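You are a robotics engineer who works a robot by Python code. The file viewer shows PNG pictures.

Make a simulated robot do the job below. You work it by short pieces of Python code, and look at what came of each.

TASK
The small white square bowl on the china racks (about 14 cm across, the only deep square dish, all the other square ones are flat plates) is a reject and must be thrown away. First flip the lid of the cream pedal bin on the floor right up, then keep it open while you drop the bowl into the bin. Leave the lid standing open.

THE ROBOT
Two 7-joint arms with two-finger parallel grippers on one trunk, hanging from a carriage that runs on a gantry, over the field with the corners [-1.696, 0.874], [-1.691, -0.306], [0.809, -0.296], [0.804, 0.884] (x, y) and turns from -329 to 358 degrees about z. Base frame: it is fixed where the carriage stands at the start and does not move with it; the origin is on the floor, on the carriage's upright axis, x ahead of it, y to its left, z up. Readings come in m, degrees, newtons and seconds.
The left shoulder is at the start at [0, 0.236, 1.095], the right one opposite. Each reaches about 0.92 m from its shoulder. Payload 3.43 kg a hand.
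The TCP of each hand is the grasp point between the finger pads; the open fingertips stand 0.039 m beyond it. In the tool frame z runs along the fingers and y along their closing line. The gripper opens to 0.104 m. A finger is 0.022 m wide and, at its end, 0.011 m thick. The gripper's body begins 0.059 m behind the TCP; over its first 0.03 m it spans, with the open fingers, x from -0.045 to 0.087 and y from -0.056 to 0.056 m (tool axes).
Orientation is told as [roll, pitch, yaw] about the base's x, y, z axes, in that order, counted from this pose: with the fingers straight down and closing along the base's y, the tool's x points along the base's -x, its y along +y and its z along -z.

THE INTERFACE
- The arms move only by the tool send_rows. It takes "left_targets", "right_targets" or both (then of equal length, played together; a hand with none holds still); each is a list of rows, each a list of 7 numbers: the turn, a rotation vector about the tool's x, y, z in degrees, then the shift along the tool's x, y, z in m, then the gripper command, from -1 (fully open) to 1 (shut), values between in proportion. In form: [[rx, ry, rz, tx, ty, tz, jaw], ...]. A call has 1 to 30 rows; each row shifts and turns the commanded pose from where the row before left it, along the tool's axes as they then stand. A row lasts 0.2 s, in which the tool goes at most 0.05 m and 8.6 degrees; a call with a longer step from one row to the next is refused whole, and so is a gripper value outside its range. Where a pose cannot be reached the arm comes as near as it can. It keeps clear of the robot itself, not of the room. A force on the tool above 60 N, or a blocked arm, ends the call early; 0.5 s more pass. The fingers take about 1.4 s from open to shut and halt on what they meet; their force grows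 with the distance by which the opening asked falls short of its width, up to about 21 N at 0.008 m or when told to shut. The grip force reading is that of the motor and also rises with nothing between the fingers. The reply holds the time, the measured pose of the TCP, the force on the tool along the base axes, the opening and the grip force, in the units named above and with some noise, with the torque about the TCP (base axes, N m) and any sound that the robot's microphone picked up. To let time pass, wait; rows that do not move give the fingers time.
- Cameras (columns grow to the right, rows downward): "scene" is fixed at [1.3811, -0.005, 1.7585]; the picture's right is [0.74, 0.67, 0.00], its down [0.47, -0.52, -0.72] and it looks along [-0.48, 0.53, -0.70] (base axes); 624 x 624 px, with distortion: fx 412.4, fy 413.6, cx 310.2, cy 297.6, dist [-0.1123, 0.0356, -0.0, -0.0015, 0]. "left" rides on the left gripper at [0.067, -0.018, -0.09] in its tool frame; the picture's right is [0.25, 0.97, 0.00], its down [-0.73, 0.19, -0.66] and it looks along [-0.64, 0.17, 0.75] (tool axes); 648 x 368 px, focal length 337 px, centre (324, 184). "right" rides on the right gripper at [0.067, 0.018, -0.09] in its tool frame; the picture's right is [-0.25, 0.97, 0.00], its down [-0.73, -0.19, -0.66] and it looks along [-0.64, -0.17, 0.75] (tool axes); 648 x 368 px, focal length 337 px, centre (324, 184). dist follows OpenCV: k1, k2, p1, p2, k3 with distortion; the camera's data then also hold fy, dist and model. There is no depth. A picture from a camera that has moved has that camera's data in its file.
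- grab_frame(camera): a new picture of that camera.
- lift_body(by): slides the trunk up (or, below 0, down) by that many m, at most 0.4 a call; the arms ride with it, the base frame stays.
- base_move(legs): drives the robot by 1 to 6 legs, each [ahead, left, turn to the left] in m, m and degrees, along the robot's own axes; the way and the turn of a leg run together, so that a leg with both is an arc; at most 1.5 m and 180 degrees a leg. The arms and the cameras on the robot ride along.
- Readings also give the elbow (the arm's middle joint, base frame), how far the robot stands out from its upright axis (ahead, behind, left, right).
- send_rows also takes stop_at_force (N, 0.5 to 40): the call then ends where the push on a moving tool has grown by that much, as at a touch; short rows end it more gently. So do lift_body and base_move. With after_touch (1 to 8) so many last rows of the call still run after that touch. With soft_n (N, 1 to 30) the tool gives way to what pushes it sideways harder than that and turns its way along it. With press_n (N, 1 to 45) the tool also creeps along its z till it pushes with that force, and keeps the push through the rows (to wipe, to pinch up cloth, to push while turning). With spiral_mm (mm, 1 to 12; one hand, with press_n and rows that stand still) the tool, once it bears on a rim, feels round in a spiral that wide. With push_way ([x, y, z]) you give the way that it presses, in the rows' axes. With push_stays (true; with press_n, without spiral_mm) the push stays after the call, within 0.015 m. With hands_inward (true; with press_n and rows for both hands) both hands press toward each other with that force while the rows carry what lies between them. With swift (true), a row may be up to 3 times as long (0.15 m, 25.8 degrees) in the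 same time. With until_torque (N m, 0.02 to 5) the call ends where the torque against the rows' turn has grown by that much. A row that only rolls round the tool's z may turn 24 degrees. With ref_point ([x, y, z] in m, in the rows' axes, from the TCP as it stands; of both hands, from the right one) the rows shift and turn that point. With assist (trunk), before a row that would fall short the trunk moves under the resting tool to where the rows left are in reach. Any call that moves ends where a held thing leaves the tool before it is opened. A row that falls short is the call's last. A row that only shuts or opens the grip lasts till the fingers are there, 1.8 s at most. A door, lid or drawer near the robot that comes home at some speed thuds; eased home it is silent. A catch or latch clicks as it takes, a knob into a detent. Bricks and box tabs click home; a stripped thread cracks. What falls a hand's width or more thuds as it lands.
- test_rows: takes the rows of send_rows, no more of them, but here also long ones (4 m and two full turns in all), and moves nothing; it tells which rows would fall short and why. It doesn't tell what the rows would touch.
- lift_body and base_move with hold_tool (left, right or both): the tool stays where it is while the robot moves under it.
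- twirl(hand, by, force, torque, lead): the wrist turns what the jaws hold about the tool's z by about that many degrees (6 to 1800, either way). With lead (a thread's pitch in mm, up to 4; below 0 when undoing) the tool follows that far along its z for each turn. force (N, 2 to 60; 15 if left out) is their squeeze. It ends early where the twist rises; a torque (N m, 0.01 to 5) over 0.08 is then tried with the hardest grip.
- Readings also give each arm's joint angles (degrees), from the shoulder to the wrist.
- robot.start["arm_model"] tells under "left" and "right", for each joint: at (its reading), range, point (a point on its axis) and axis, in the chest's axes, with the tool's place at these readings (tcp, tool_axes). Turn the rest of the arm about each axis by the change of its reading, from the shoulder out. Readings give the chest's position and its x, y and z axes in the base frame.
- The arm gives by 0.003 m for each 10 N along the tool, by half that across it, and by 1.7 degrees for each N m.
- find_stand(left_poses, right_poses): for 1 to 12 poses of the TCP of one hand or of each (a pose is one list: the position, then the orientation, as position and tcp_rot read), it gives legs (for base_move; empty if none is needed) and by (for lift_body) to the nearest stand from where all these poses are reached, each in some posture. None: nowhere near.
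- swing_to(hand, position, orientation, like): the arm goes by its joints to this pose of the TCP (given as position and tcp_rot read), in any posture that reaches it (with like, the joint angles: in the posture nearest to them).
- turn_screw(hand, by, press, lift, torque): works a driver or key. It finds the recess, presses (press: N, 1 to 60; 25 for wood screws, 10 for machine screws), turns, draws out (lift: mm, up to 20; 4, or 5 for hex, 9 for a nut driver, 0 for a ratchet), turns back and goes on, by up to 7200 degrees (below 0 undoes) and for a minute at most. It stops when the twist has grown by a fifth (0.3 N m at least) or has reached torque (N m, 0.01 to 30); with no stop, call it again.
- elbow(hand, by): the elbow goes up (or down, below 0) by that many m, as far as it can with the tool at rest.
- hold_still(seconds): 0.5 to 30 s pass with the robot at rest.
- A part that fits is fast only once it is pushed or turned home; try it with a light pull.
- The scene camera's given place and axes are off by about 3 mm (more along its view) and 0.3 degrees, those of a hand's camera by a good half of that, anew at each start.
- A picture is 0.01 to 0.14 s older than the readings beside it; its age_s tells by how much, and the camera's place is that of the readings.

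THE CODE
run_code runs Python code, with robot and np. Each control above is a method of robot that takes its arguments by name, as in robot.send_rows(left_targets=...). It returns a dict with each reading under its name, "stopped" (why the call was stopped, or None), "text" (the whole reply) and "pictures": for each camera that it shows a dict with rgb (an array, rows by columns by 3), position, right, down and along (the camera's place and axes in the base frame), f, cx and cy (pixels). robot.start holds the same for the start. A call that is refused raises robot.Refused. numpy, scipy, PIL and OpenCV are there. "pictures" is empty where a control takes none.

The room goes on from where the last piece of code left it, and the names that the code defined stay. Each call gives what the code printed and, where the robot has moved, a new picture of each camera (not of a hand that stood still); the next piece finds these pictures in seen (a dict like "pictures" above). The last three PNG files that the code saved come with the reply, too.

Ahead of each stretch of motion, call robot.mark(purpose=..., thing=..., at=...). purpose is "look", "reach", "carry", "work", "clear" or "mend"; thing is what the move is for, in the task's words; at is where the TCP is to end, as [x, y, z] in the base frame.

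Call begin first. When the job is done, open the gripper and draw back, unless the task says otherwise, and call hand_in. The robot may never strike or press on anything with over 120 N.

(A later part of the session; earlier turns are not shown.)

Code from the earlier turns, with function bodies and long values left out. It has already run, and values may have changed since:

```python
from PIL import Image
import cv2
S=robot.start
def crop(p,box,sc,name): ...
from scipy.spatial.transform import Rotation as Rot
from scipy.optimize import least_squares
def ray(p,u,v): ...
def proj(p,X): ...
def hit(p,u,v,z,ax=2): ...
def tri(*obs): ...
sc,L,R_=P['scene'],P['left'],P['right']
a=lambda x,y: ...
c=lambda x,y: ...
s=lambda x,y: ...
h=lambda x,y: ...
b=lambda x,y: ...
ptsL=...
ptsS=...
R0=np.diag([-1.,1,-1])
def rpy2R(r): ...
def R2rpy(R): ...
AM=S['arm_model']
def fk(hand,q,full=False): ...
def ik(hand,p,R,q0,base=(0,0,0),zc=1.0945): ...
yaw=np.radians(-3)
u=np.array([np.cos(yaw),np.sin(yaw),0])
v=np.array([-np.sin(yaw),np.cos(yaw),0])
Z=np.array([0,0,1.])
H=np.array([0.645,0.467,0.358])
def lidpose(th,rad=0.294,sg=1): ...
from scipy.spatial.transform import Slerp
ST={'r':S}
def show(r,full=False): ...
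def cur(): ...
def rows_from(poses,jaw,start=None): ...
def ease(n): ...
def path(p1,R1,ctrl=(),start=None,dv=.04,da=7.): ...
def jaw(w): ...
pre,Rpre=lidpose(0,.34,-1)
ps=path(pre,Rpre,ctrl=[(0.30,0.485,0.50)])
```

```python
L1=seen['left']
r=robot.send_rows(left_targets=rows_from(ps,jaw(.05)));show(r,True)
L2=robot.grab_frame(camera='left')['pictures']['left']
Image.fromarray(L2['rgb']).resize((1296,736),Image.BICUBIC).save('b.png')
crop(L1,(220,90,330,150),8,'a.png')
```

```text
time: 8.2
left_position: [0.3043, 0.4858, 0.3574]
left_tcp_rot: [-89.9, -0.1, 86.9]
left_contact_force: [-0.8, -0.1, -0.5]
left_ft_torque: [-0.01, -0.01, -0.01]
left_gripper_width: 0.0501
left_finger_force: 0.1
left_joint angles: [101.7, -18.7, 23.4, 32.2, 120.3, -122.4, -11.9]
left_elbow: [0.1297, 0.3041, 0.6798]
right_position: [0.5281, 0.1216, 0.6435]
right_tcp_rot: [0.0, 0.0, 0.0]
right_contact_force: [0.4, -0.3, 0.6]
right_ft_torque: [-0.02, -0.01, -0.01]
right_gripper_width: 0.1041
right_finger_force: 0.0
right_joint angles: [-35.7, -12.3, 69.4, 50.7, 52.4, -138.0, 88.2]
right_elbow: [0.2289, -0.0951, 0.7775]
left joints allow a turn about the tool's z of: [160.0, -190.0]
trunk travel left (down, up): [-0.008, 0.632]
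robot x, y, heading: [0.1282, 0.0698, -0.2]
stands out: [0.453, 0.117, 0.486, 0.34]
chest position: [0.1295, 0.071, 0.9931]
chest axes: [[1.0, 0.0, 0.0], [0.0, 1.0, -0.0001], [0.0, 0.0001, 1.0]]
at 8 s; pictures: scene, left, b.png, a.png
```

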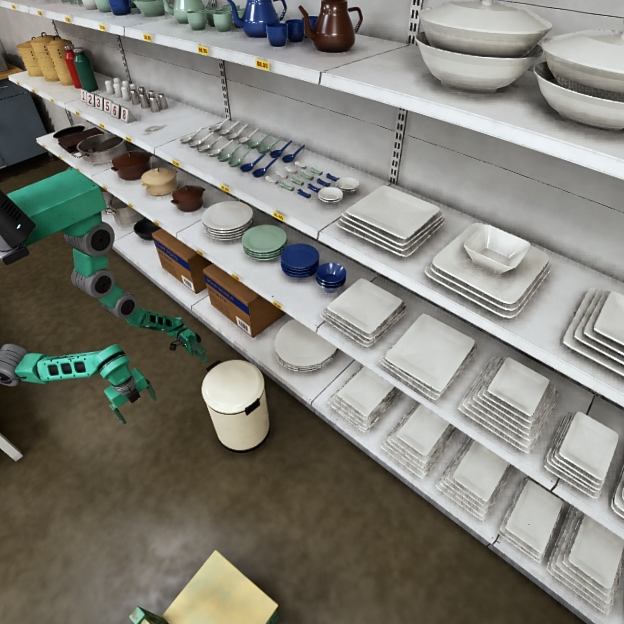

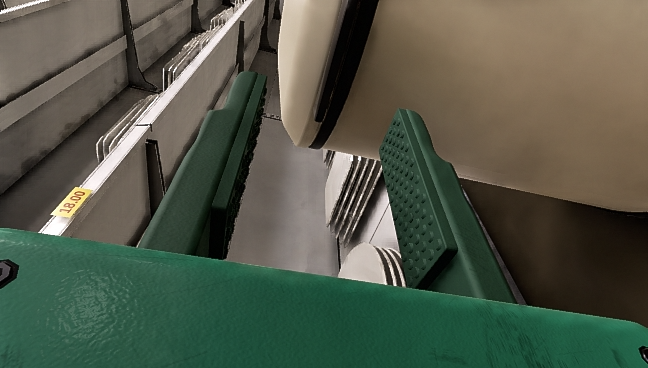

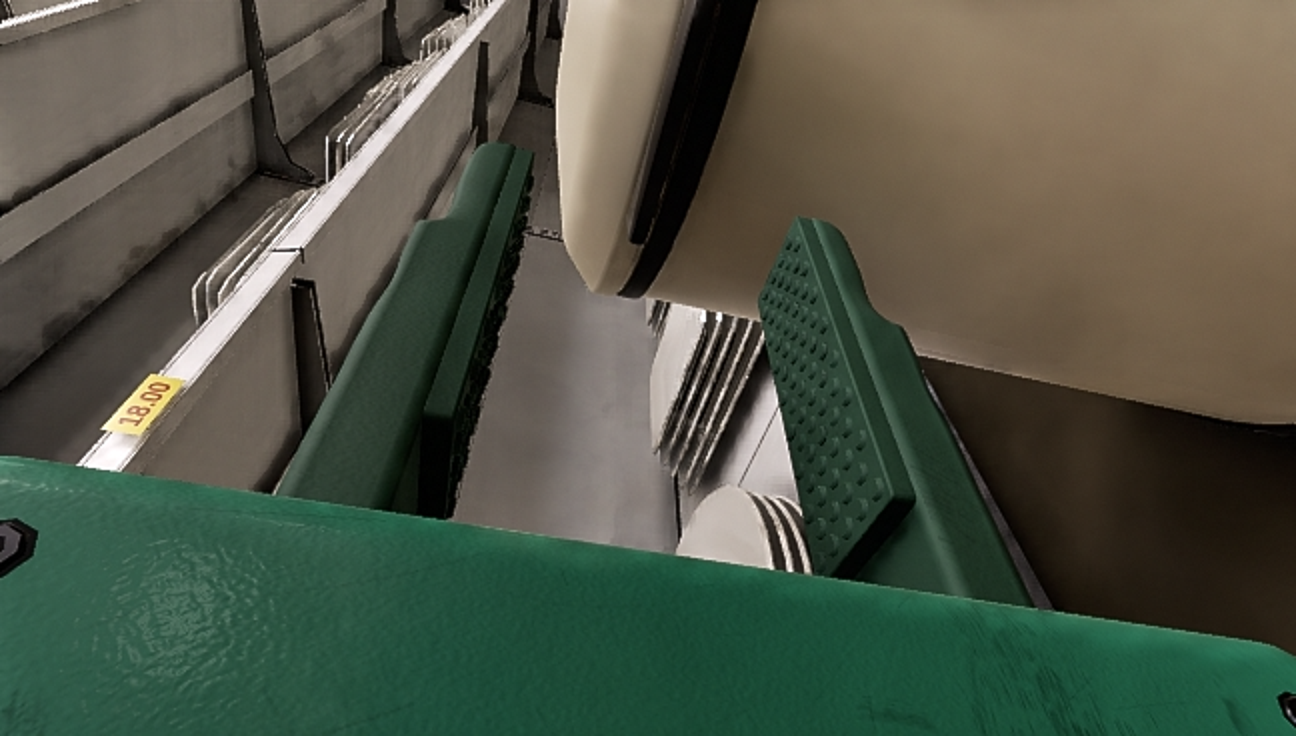

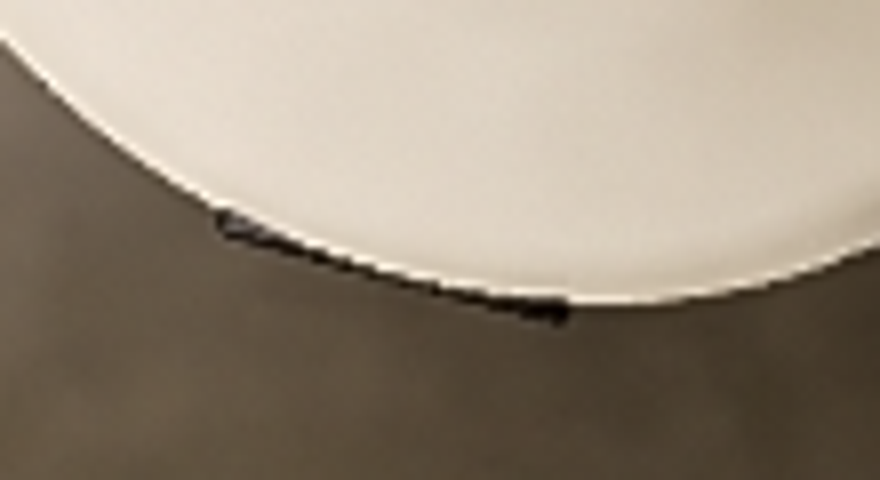

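```python
im=(255*(L2['rgb'][0:170,260:420]/255.)**.5).astype(np.uint8);Image.fromarray(im).resize((960,1020),Image.BICUBIC).save('a.png')
print('tab +y corner',tri((L2,*h(634,241)),(L,*c(668,178))))
for q in [(629,235),(641,240),(685,20),(700,20)]: print(q,hit(L2,*h(*q),0.376,0))
for q in [(720,40),(742,40)]: print('rim',q,hit(L2,*h(*q),0.397,0))
g=lambda x,y:(220+x/8-.5,90+y/8-.5)
print('hinge',tri((L1,*g(218,232)),(sc,*a(462,490))),tri((L1,*g(567,325)),(sc,*a(558,415))))
for z in(.355,.36,.365): print([hit(L1,*g(*q),z) for q in [(218,232),(567,325)]])
for z in(.355,.36,.365,.37):
  for p,pts in((L,ptsL),(L1,[g(0,40),g(215,205),g(600,305),g(880,235),(381.5,25),(191.5,15)])):
    Q=np.array([hit(p,*q,z)[:2] for q in pts])
    r=least_squares(lambda v:np.linalg.norm(Q-v[:2],axis=1)-v[2],[.5,.47,.12]);print(z,r.x,np.abs(r.fun).max())
p,R=cur()
print((proj(L2,[p+R@[sx*.011,sy*.025,.039] for sx in(1,-1) for sy in(1,-1)])+.5)*2)
```

```text
tab +y corner (array([0.3818, 0.5125, 0.3552]), [0.0016, 0.0016])
(629, 235) [0.376  0.5063 0.3576]
(641, 240) [0.376  0.507  0.3541]
(685, 20) [0.376  0.4519 0.3577]
(700, 20) [0.376  0.451  0.3545]
rim (720, 40) [0.397  0.4576 0.3454]
rim (742, 40) [0.397  0.4563 0.3399]
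hinge (array([0.6441, 0.4376, 0.3631]), [0.0027, 0.0027]) (array([0.648 , 0.5059, 0.3624]), [0.0028, 0.0028])
[array([0.6481, 0.4342, 0.355 ]), array([0.6516, 0.5036, 0.355 ])]
[array([0.6449, 0.4348, 0.36  ]), array([0.6485, 0.5034, 0.36  ])]
[array([0.6418, 0.4353, 0.365 ]), array([0.6453, 0.5031, 0.365 ])]
0.355 [0.5226 0.4738 0.1254] 0.0016874535339624075
0.355 [0.5246 0.4753 0.125 ] 0.001115707690795123
0.36 [0.52   0.4732 0.1243] 0.0016723438117469958
0.36 [0.5228 0.4753 0.1237] 0.0011035804214389044
0.365 [0.5174 0.4726 0.1232] 0.0016572340906235022
0.365 [0.521  0.4754 0.1223] 0.0010914531539907985
0.37 [0.5148 0.4721 0.1221] 0.001642124369155909
0.37 [0.5192 0.4755 0.1209] 0.0010793258902098979
[[782.8041 193.7806]
 [545.445  134.9324]
 [746.65   279.2983]
 [529.9322 230.9338]]
at 8 s; pictures: a.png
```

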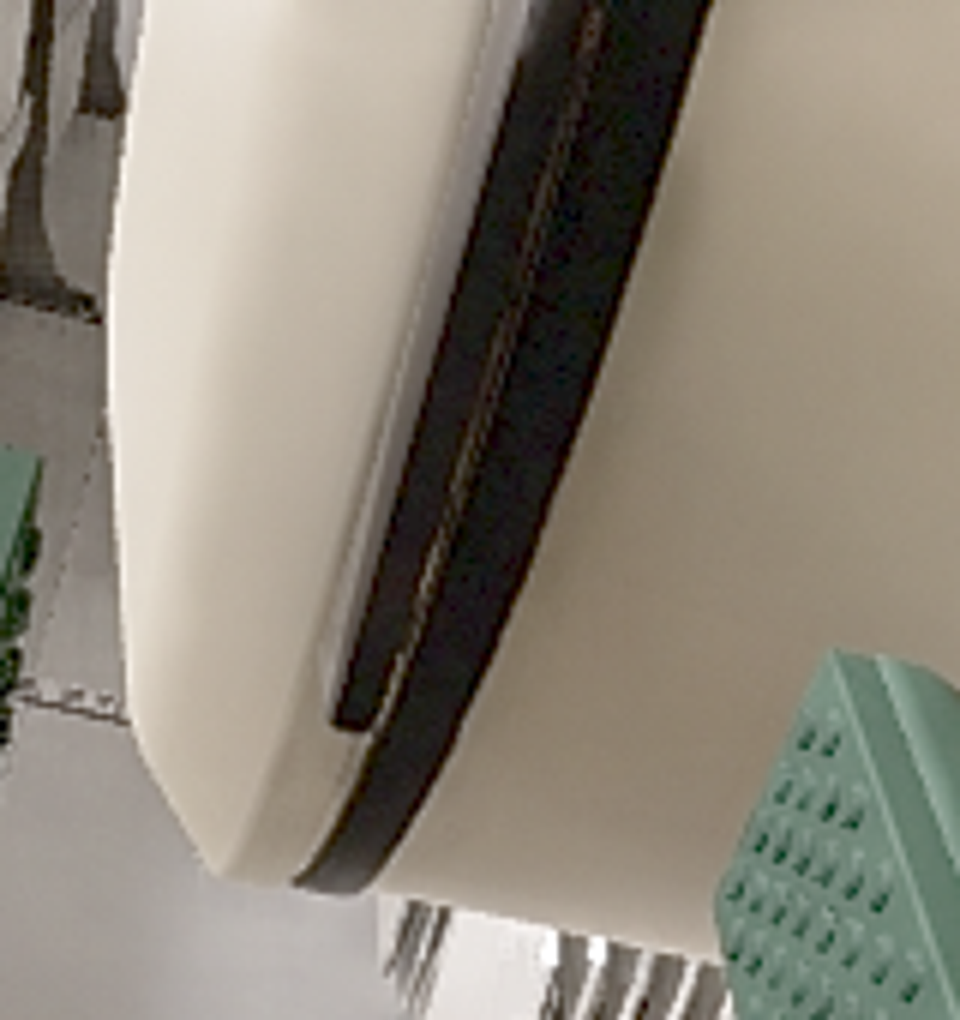

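```python
Cb=np.array([0.5235,0.4745,0.])
G=Cb-u*0.1665+Z*0.3555
H=Cb+u*0.124+Z*0.353
robot.mark(purpose='reach',thing='lid of the cream pedal bin',at=[float(x) for x in G])
ps=path(G,Rpre,dv=.02)
rows=rows_from(ps,np.linspace(jaw(.045),jaw(.022),len(ps)))+[[0,0,0,0,0,0,1]]
r=robot.send_rows(left_targets=rows);show(r)
L3=robot.grab_frame(camera='left')['pictures']['left']
Image.fromarray((255*(L3['rgb']/255.)**.6).astype(np.uint8)).resize((1296,736),Image.BICUBIC).save('b.png')
def arc(th):
    Q=Rot.from_rotvec(v*np.radians(th)).as_matrix();return H+Q@(G-H),Q@Rpre
print(robot.test_rows(left_targets=rows_from([arc(t) for t in range(5,111,5)],1))['text'])
```

```text
t 10.3 stopped None p [0.3572, 0.4829, 0.3551] rot [-89.9, -0.2, 87.2] F [-0.4, 0.3, -0.8] T [0.02, -0.01, 0.03] w 0.0003 17.0 q [85.7, -18.7, 21.8, 33.4, 125.8, -108.2, -19.0] []
left hand would fall short: row 22 (row 22: the arm is stretched; short by 0.014 m and 3.0 degrees; no clear posture reaches the last pose from here; it does with the tool turned by [-2.0, -30.0, 0.0] degrees about the base axes; with assist the robot looks for a place from which the rows are in reach)
at 10 s; pictures: scene, left, b.png
```

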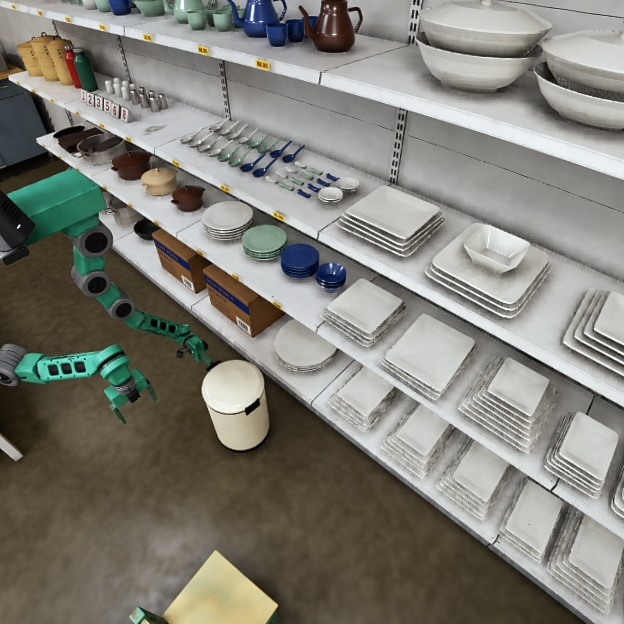

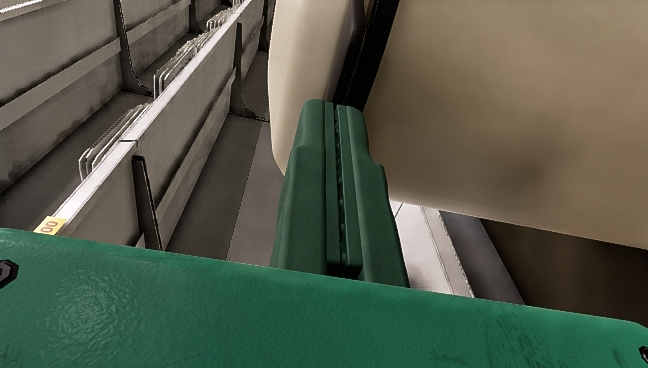

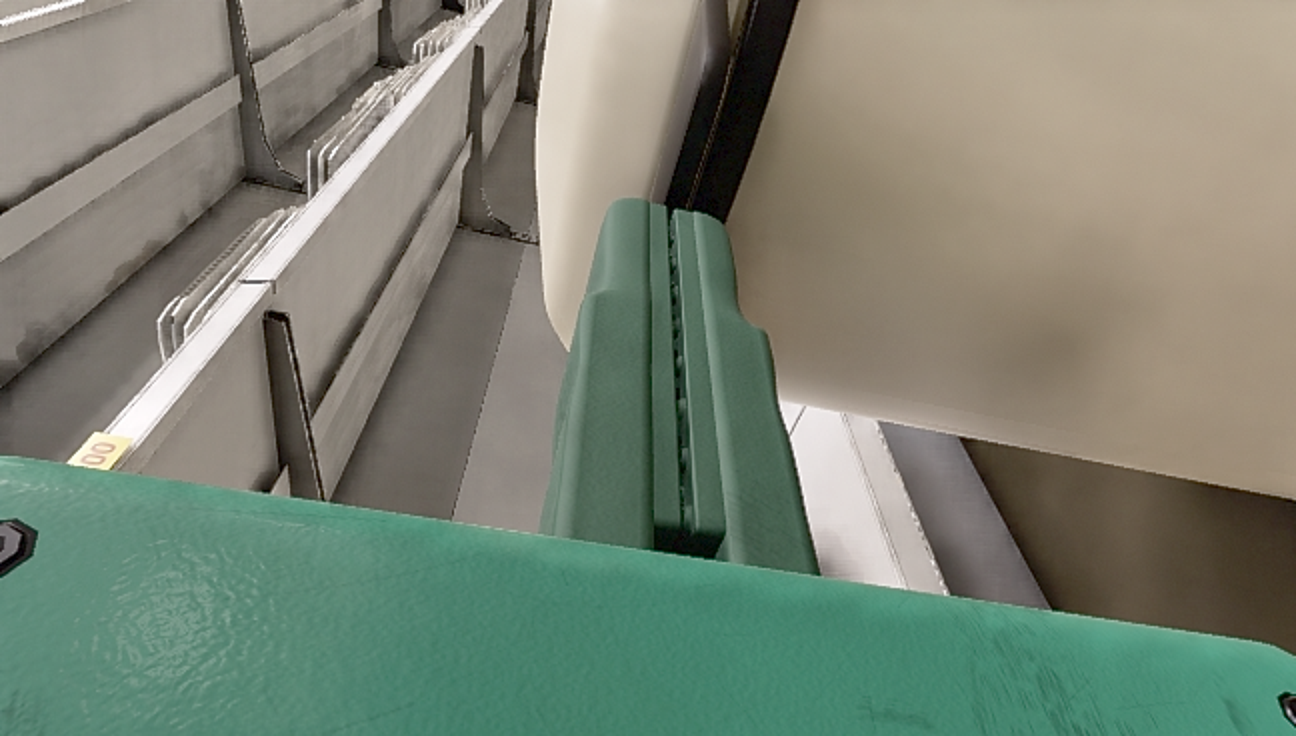

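```python
def tool_hit(pic,p,R,u_,v_,x=0.011):
    o,d=ray(pic,u_,v_);o=R.T@(o-p);d=R.T@d;return o+d*(x-o[0])/d[0]
p,R=cur()
for n,qs in dict(open=[(398,95),(905,224),(1050,478)],half=[(533,152),(798,217),(450,420),(895,497)],shut=[(667,206),(673,209),(692,532)]).items():
    print(n,[tool_hit(L3,p,R,*h(*q)) for q in qs])
print('far corners',tool_hit(L3,p,R,*h(861,298),-.011),tool_hit(L3,p,R,*h(759,300),-.011))
print('tab -y corner',tri((L3,*h(722,62)),(L,*c(472,104))))
print((proj(L3,[Cb-u*.147+Z*.3555+v*k for k in(-.035,-.03,-.011,0)])+.5)*2)
```

```text
open [array([ 0.011 , -0.0515,  0.0378]), array([0.011 , 0.0529, 0.0371]), array([ 0.011 ,  0.0526, -0.0319])]
half [array([ 0.011 , -0.0249,  0.0279]), array([0.011 , 0.0269, 0.028 ]), array([ 0.011 , -0.0248, -0.0404]), array([ 0.011 ,  0.0272, -0.0402])]
shut [array([0.011 , 0.0002, 0.0195]), array([0.011 , 0.0013, 0.0189]), array([ 0.011 ,  0.0015, -0.0497])]
far corners [-0.011   0.0546  0.0409] [-0.011   0.0275  0.0304]
tab -y corner (array([0.3767, 0.4471, 0.3527]), [0.0013, 0.0013])
[[703.2629  70.7671]
 [693.8933 102.1693]
 [662.8246 206.2958]
 [647.5438 257.5093]]
at 10 s; pictures: none, as the robot has not moved
```

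```python
G=Cb-u*0.1505+Z*0.3553
robot.mark(purpose='mend',thing='lid of the cream pedal bin',at=[float(x) for x in G])
ps=path(G,Rpre,dv=.008)
rows=[[0,0,0,0,0,0,jaw(.014)]]+rows_from(ps,jaw(.014))+[[0,0,0,0,0,0,jaw(.014)],[0,0,0,0,0,0,1]]
r=robot.send_rows(left_targets=rows);show(r)
L3=robot.grab_frame(camera='left')['pictures']['left']
Image.fromarray((255*(L3['rgb']/255.)**.6).astype(np.uint8)).resize((1296,736),Image.BICUBIC).save('b.png')
```

```text
t 13.0 stopped None p [0.3743, 0.4832, 0.3546] rot [-90.0, 0.1, 86.7] F [1.7, 0.5, -0.3] T [0.07, 0.09, -0.02] w 0.0052 20.0 q [81.0, -17.6, 21.2, 33.0, 127.7, -104.8, -20.5] []
at 13 s; pictures: scene, left, b.png
```

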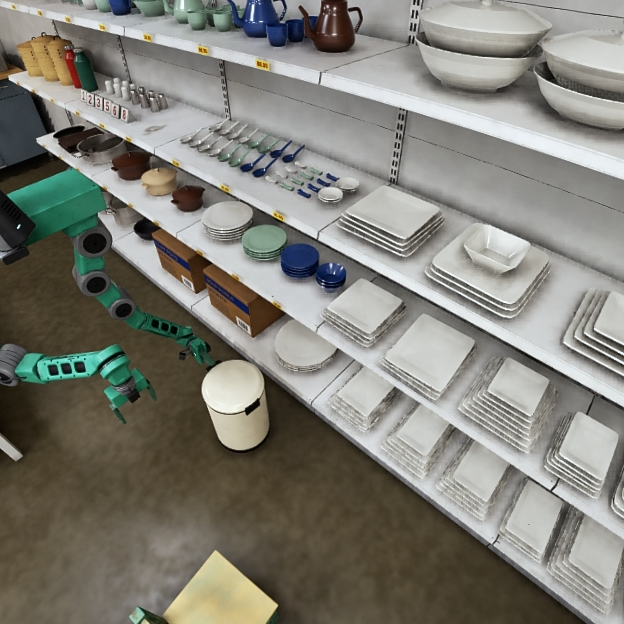

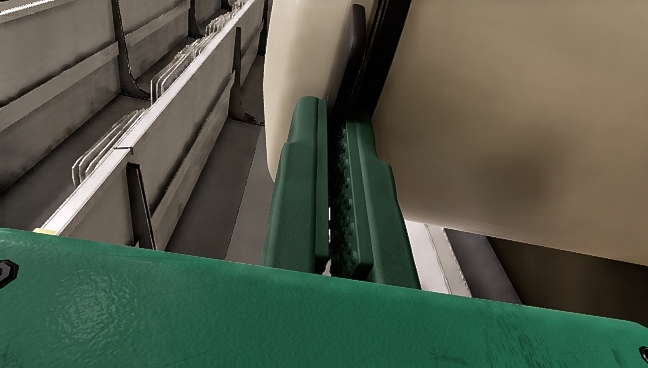

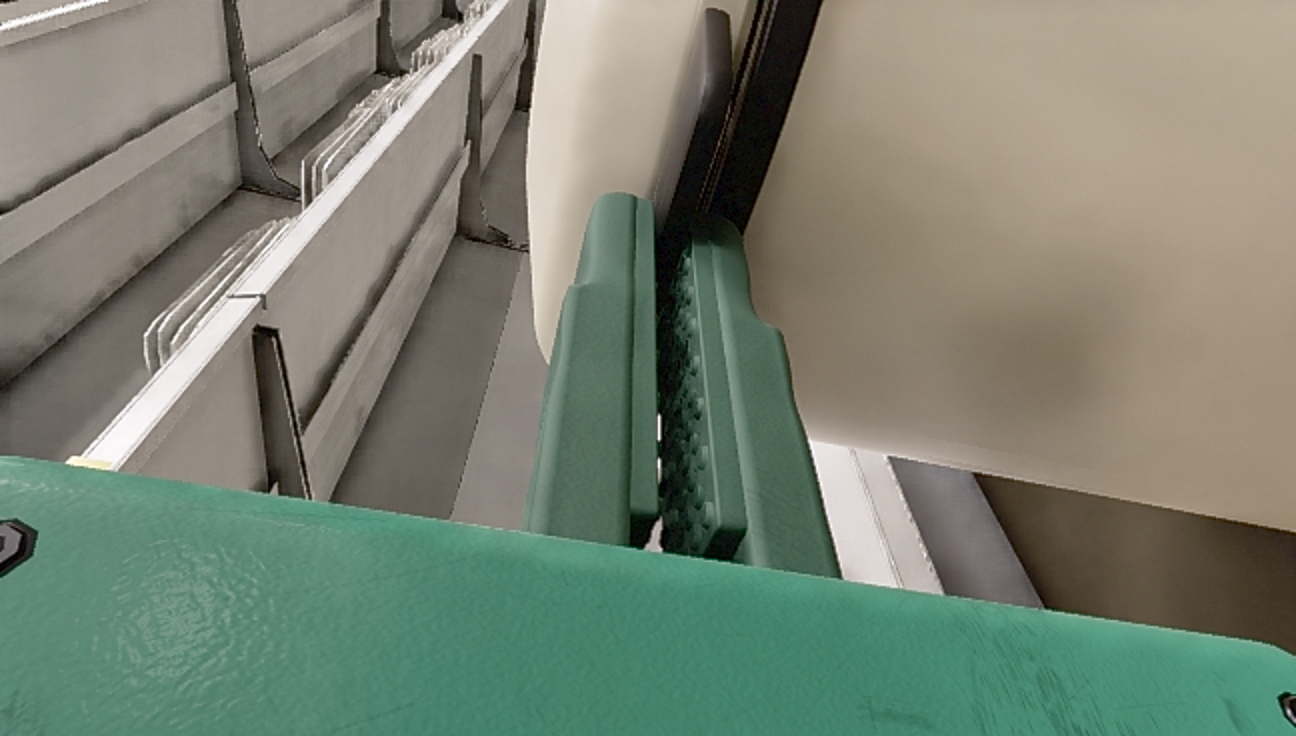

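```python
G,Rpre=cur()
robot.mark(purpose='work',thing='lid of the cream pedal bin',at=[float(x) for x in arc(45)[0]])
r=robot.send_rows(left_targets=rows_from([arc(45*t) for t in ease(11)],1));show(r)
s4=robot.grab_frame(camera='scene')['pictures']['scene']
crop(s4,(170,290,310,470),6,'a.png')
```

```text
t 15.6 stopped None p [0.4572, 0.4789, 0.5478] rot [-45.2, 0.0, 87.2] F [4.1, 1.9, -5.8] T [0.08, 0.02, -0.05] w 0.0052 19.9 q [46.0, -60.0, 52.2, 96.5, 57.5, -72.0, 50.8] []
at 16 s; pictures: scene, left, a.png
```

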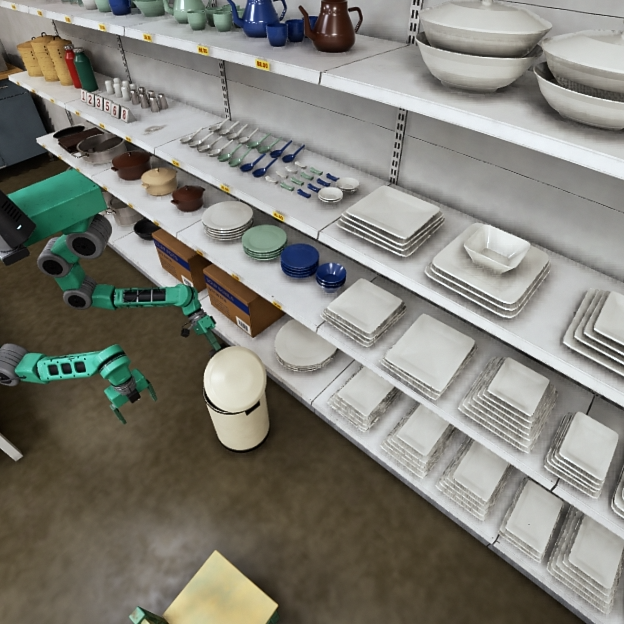

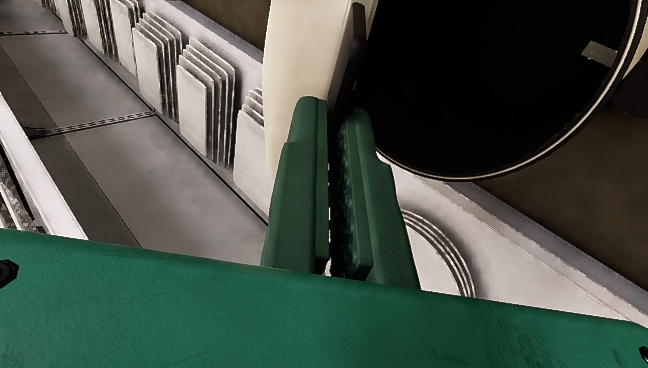

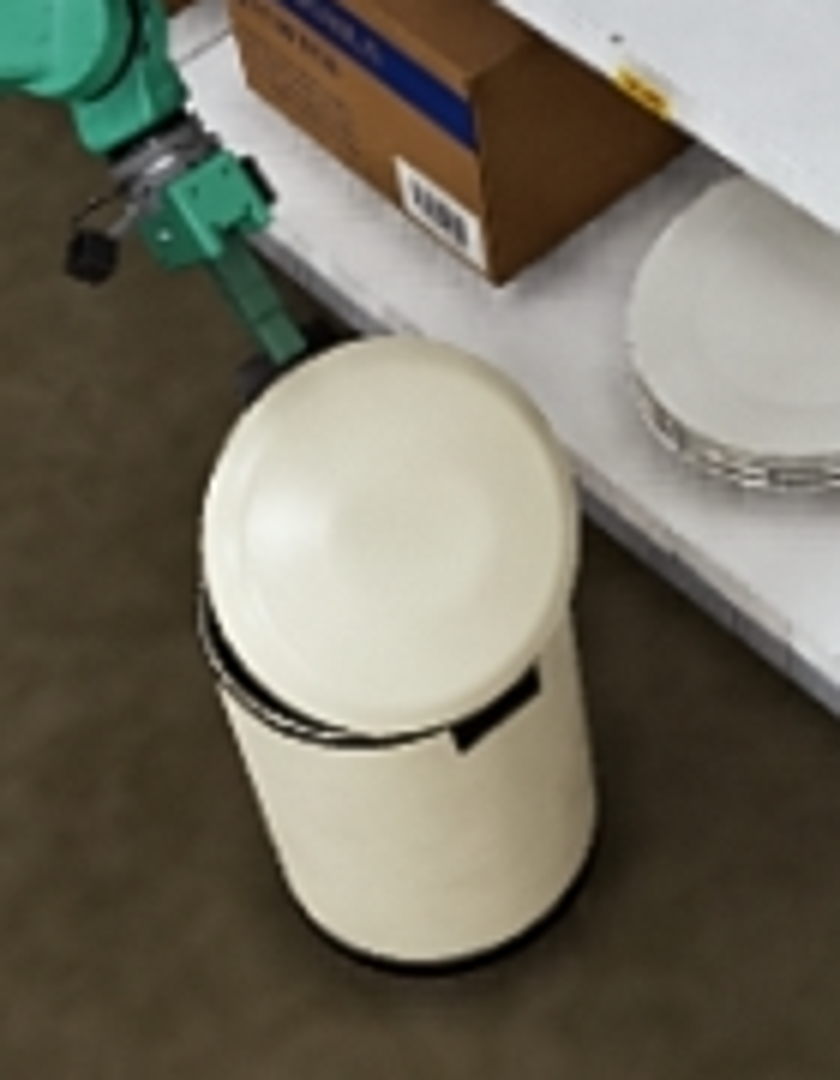

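```python
def arc2(th,dr):
    p,R=arc(th);return p+R[:,2]*dr,R
robot.mark(purpose='work',thing='lid of the cream pedal bin',at=[float(x) for x in arc2(86,.005)[0]])
r=robot.send_rows(left_targets=rows_from([arc2(45+41*t,.002+.003*t) for t in ease(10)],1,start=arc(45)));show(r)
print(arc2(86,.005)[0])
s4=robot.grab_frame(camera='scene')['pictures']['scene']
crop(s4,(170,290,310,470),6,'a.png')
```

```text
t 18.1 stopped None p [0.6317, 0.4696, 0.6277] rot [-4.4, 0.1, 87.2] F [0.2, -2.3, 6.3] T [-0.16, -0.22, -0.06] w 0.0052 20.6 q [18.9, -7.2, 67.9, 44.2, 46.2, -125.8, 113.0] []
[0.6303 0.4698 0.6209]
at 18 s; pictures: scene, left, a.png
```

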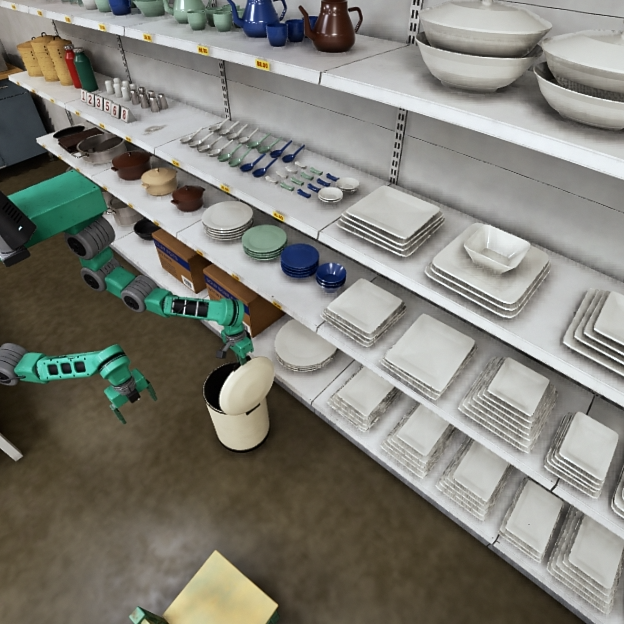

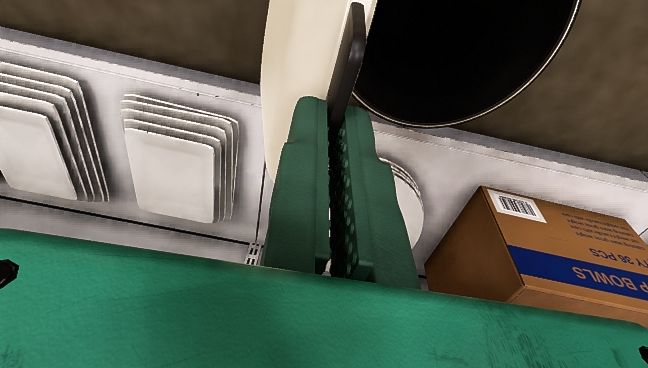

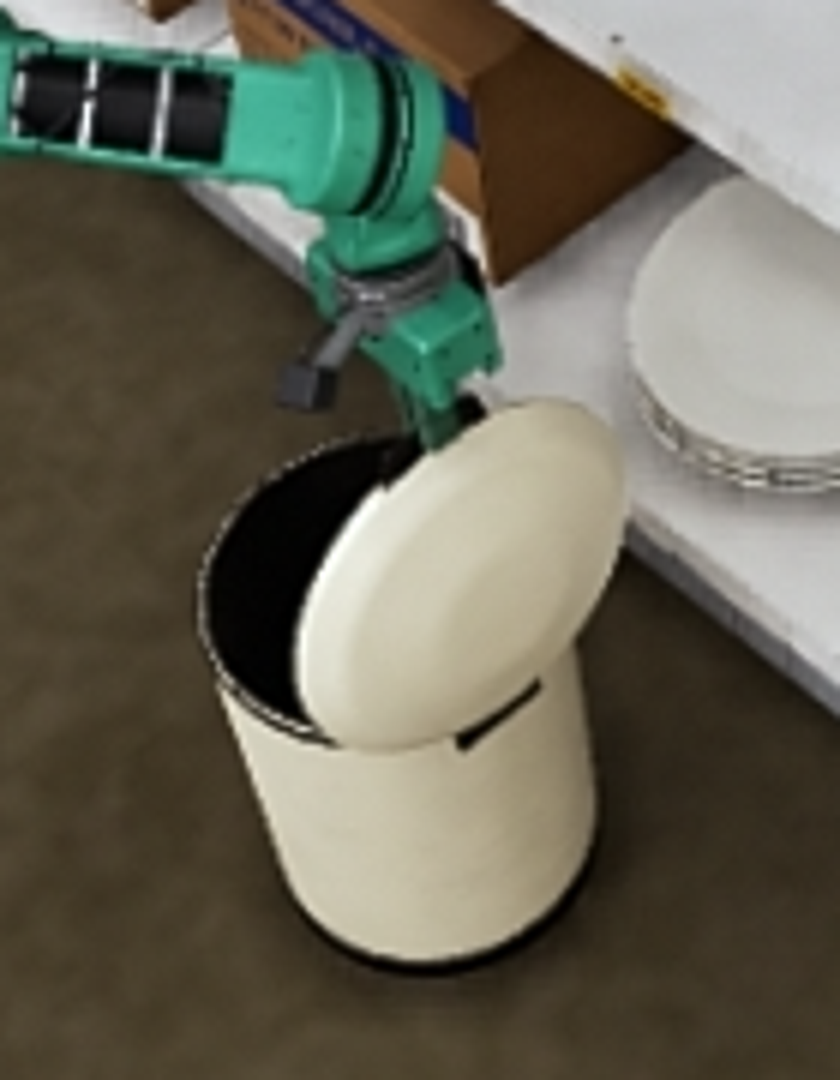

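```python
L4=seen['left']
def arc3(d,p0,R0_,dr=0):
    Q=Rot.from_rotvec(v*np.radians(d)).as_matrix();R=Q@R0_;return H+Q@(p0-H)+R[:,2]*dr,R
p0,R0_=cur()
ps=[arc3(15*t,p0,R0_,-.002*min(1,3*t)) for t in np.linspace(1/15,1,15)]
robot.mark(purpose='work',thing='lid of the cream pedal bin',at=[float(x) for x in ps[-1][0]])
r=robot.send_rows(left_targets=rows_from(ps,1),stop_at_force=2);show(r,True)
s5=robot.grab_frame(camera='scene')['pictures']['scene']
crop(s5,(170,290,310,470),6,'a.png')
L5=robot.grab_frame(camera='left')['pictures']['left']
def over(p,pts,name,k=2,gam=.7,box=None):
    im=cv2.resize((255*(p['rgb']/255.)**gam).astype(np.uint8),None,fx=k,fy=k,interpolation=cv2.INTER_CUBIC)
    for x,y in (proj(p,pts)+.5)*k:
        if abs(x)<1e4 and abs(y)<1e4: cv2.circle(im,(int(x),int(y)),2,(255,0,0),-1)
    if box: im=im[box[1]*k:box[3]*k,box[0]*k:box[2]*k]
    Image.fromarray(im).save(name)
rim=[Cb+[.123*np.cos(t),.123*np.sin(t),.349] for t in np.linspace(0,6.28,60)]
over(L4,rim,'b.png');over(L5,rim,'c.png')
```

```text
time: 20.9
left_position: [0.6763, 0.4707, 0.6269]
left_tcp_rot: [4.9, 0.2, 87.4]
left_contact_force: [0.7, 1.3, -1.0]
left_ft_torque: [0.01, -0.12, 0.13]
left_gripper_width: 0.0052
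left_finger_force: 20.3
left_joint angles: [16.1, 15.7, 57.5, 25.5, 45.6, -130.0, 118.2]
left_elbow: [0.3339, 0.3634, 0.821]
right_position: [0.5293, 0.1221, 0.6434]
right_tcp_rot: [0.0, -0.1, 0.0]
right_contact_force: [0.0, 0.3, -0.8]
right_ft_torque: [0.04, 0.0, -0.01]
right_gripper_width: 0.1041
right_finger_force: 0.1
right_joint angles: [-35.7, -13.6, 73.8, 47.0, 51.6, -136.9, 87.4]
right_elbow: [0.2287, -0.095, 0.782]
left joints allow a turn about the tool's z of: [300.0, -60.0]
trunk travel left (down, up): [-0.001, 0.639]
robot x, y, heading: [0.1282, 0.0698, -0.2]
stands out: [0.627, 0.119, 0.461, 0.342]
chest position: [0.13, 0.0708, 0.9877]
chest axes: [[1.0, 0.0, 0.0003], [0.0, 1.0, 0.0001], [-0.0003, -0.0001, 1.0]]
stopped in row 11 (left hand): the force on the tool changed by as much as was asked; the commanded pose now lies on the row's line, as far along as the tool got
at 21 s; pictures: scene, left, a.png, b.png, c.png
```

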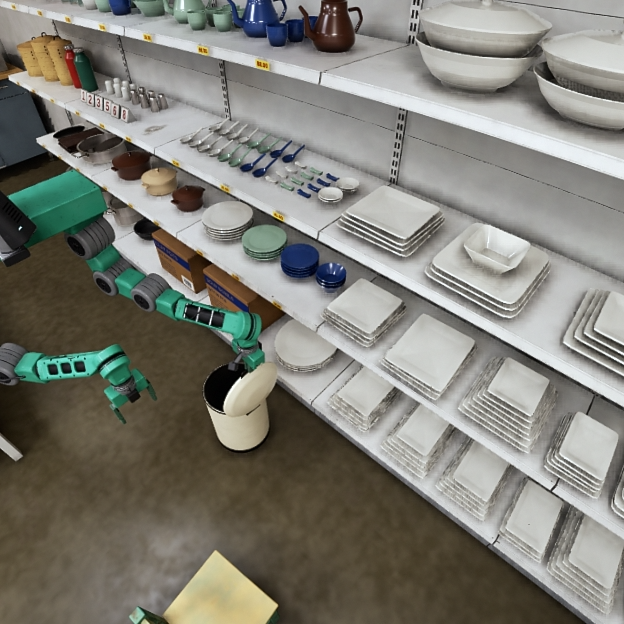

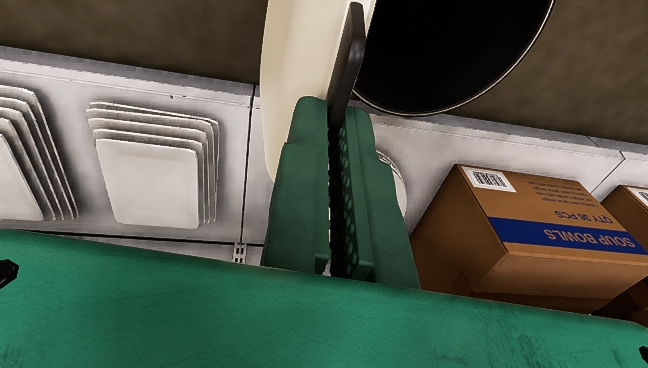

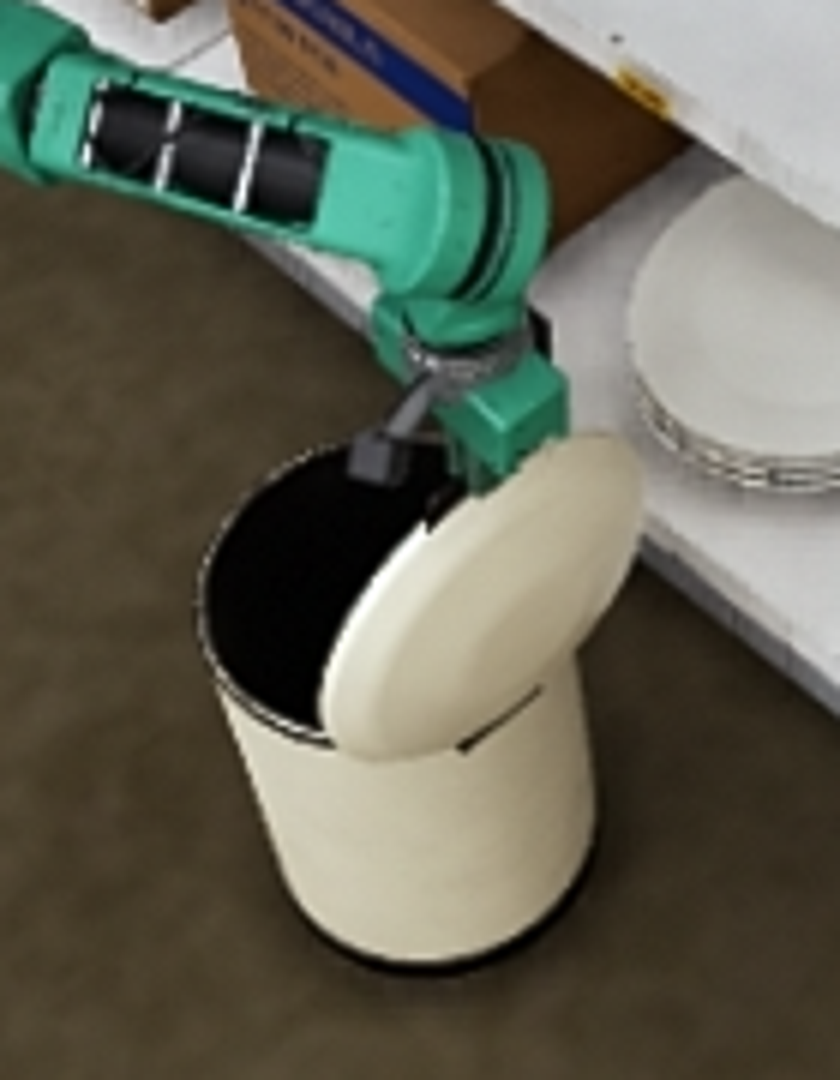

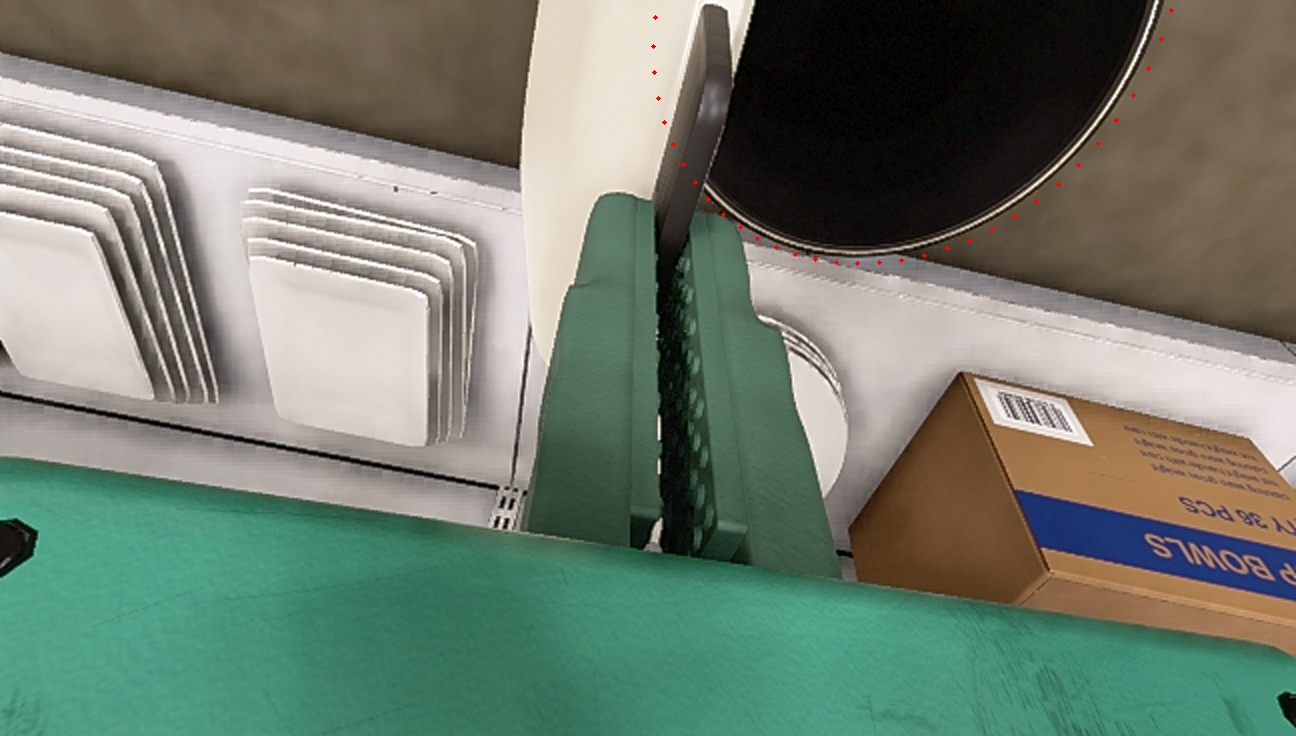

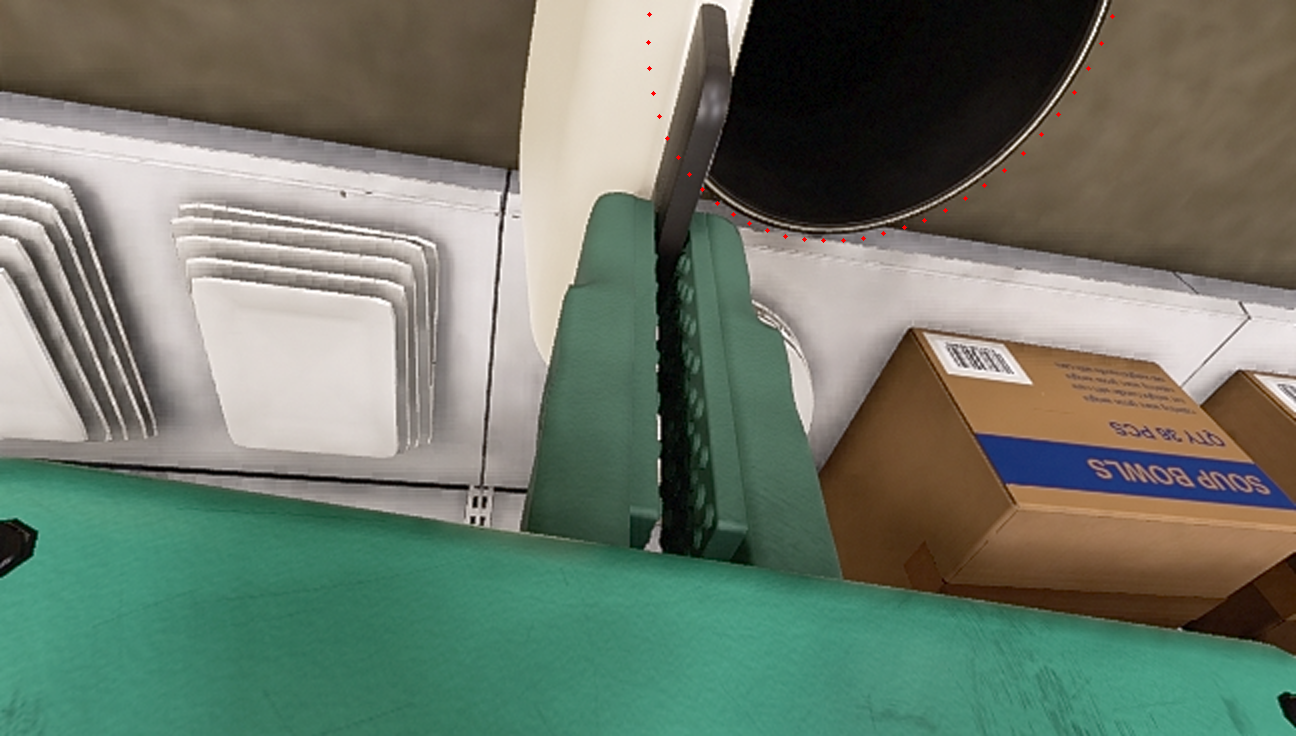

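```python
p0,R0_=cur()
ps=[arc3(10*t,p0,R0_,0) for t in np.linspace(1/14,1,14)]
robot.mark(purpose='work',thing='lid of the cream pedal bin',at=[float(x) for x in ps[-1][0]])
r=robot.send_rows(left_targets=rows_from(ps,1),stop_at_force=2.5);show(r)
s6=robot.grab_frame(camera='scene')['pictures']['scene']
crop(s6,(170,290,310,470),6,'a.png')
L6=robot.grab_frame(camera='left')['pictures']['left']
over(L6,rim,'c.png')
```

```text
t 21.8 stopped stopped in row 2 (left hand): the force on the tool changed by as much as was asked; the commanded pose now lies on the row's line, as far along as the tool got p [0.6766, 0.4707, 0.6269] rot [4.9, 0.1, 87.4] F [-0.9, 0.0, -0.9] T [-0.01, -0.13, 0.06] w 0.0052 20.1 q [16.0, 16.0, 57.4, 25.3, 45.4, -129.8, 118.1] []
at 22 s; pictures: scene, a.png, c.png
```

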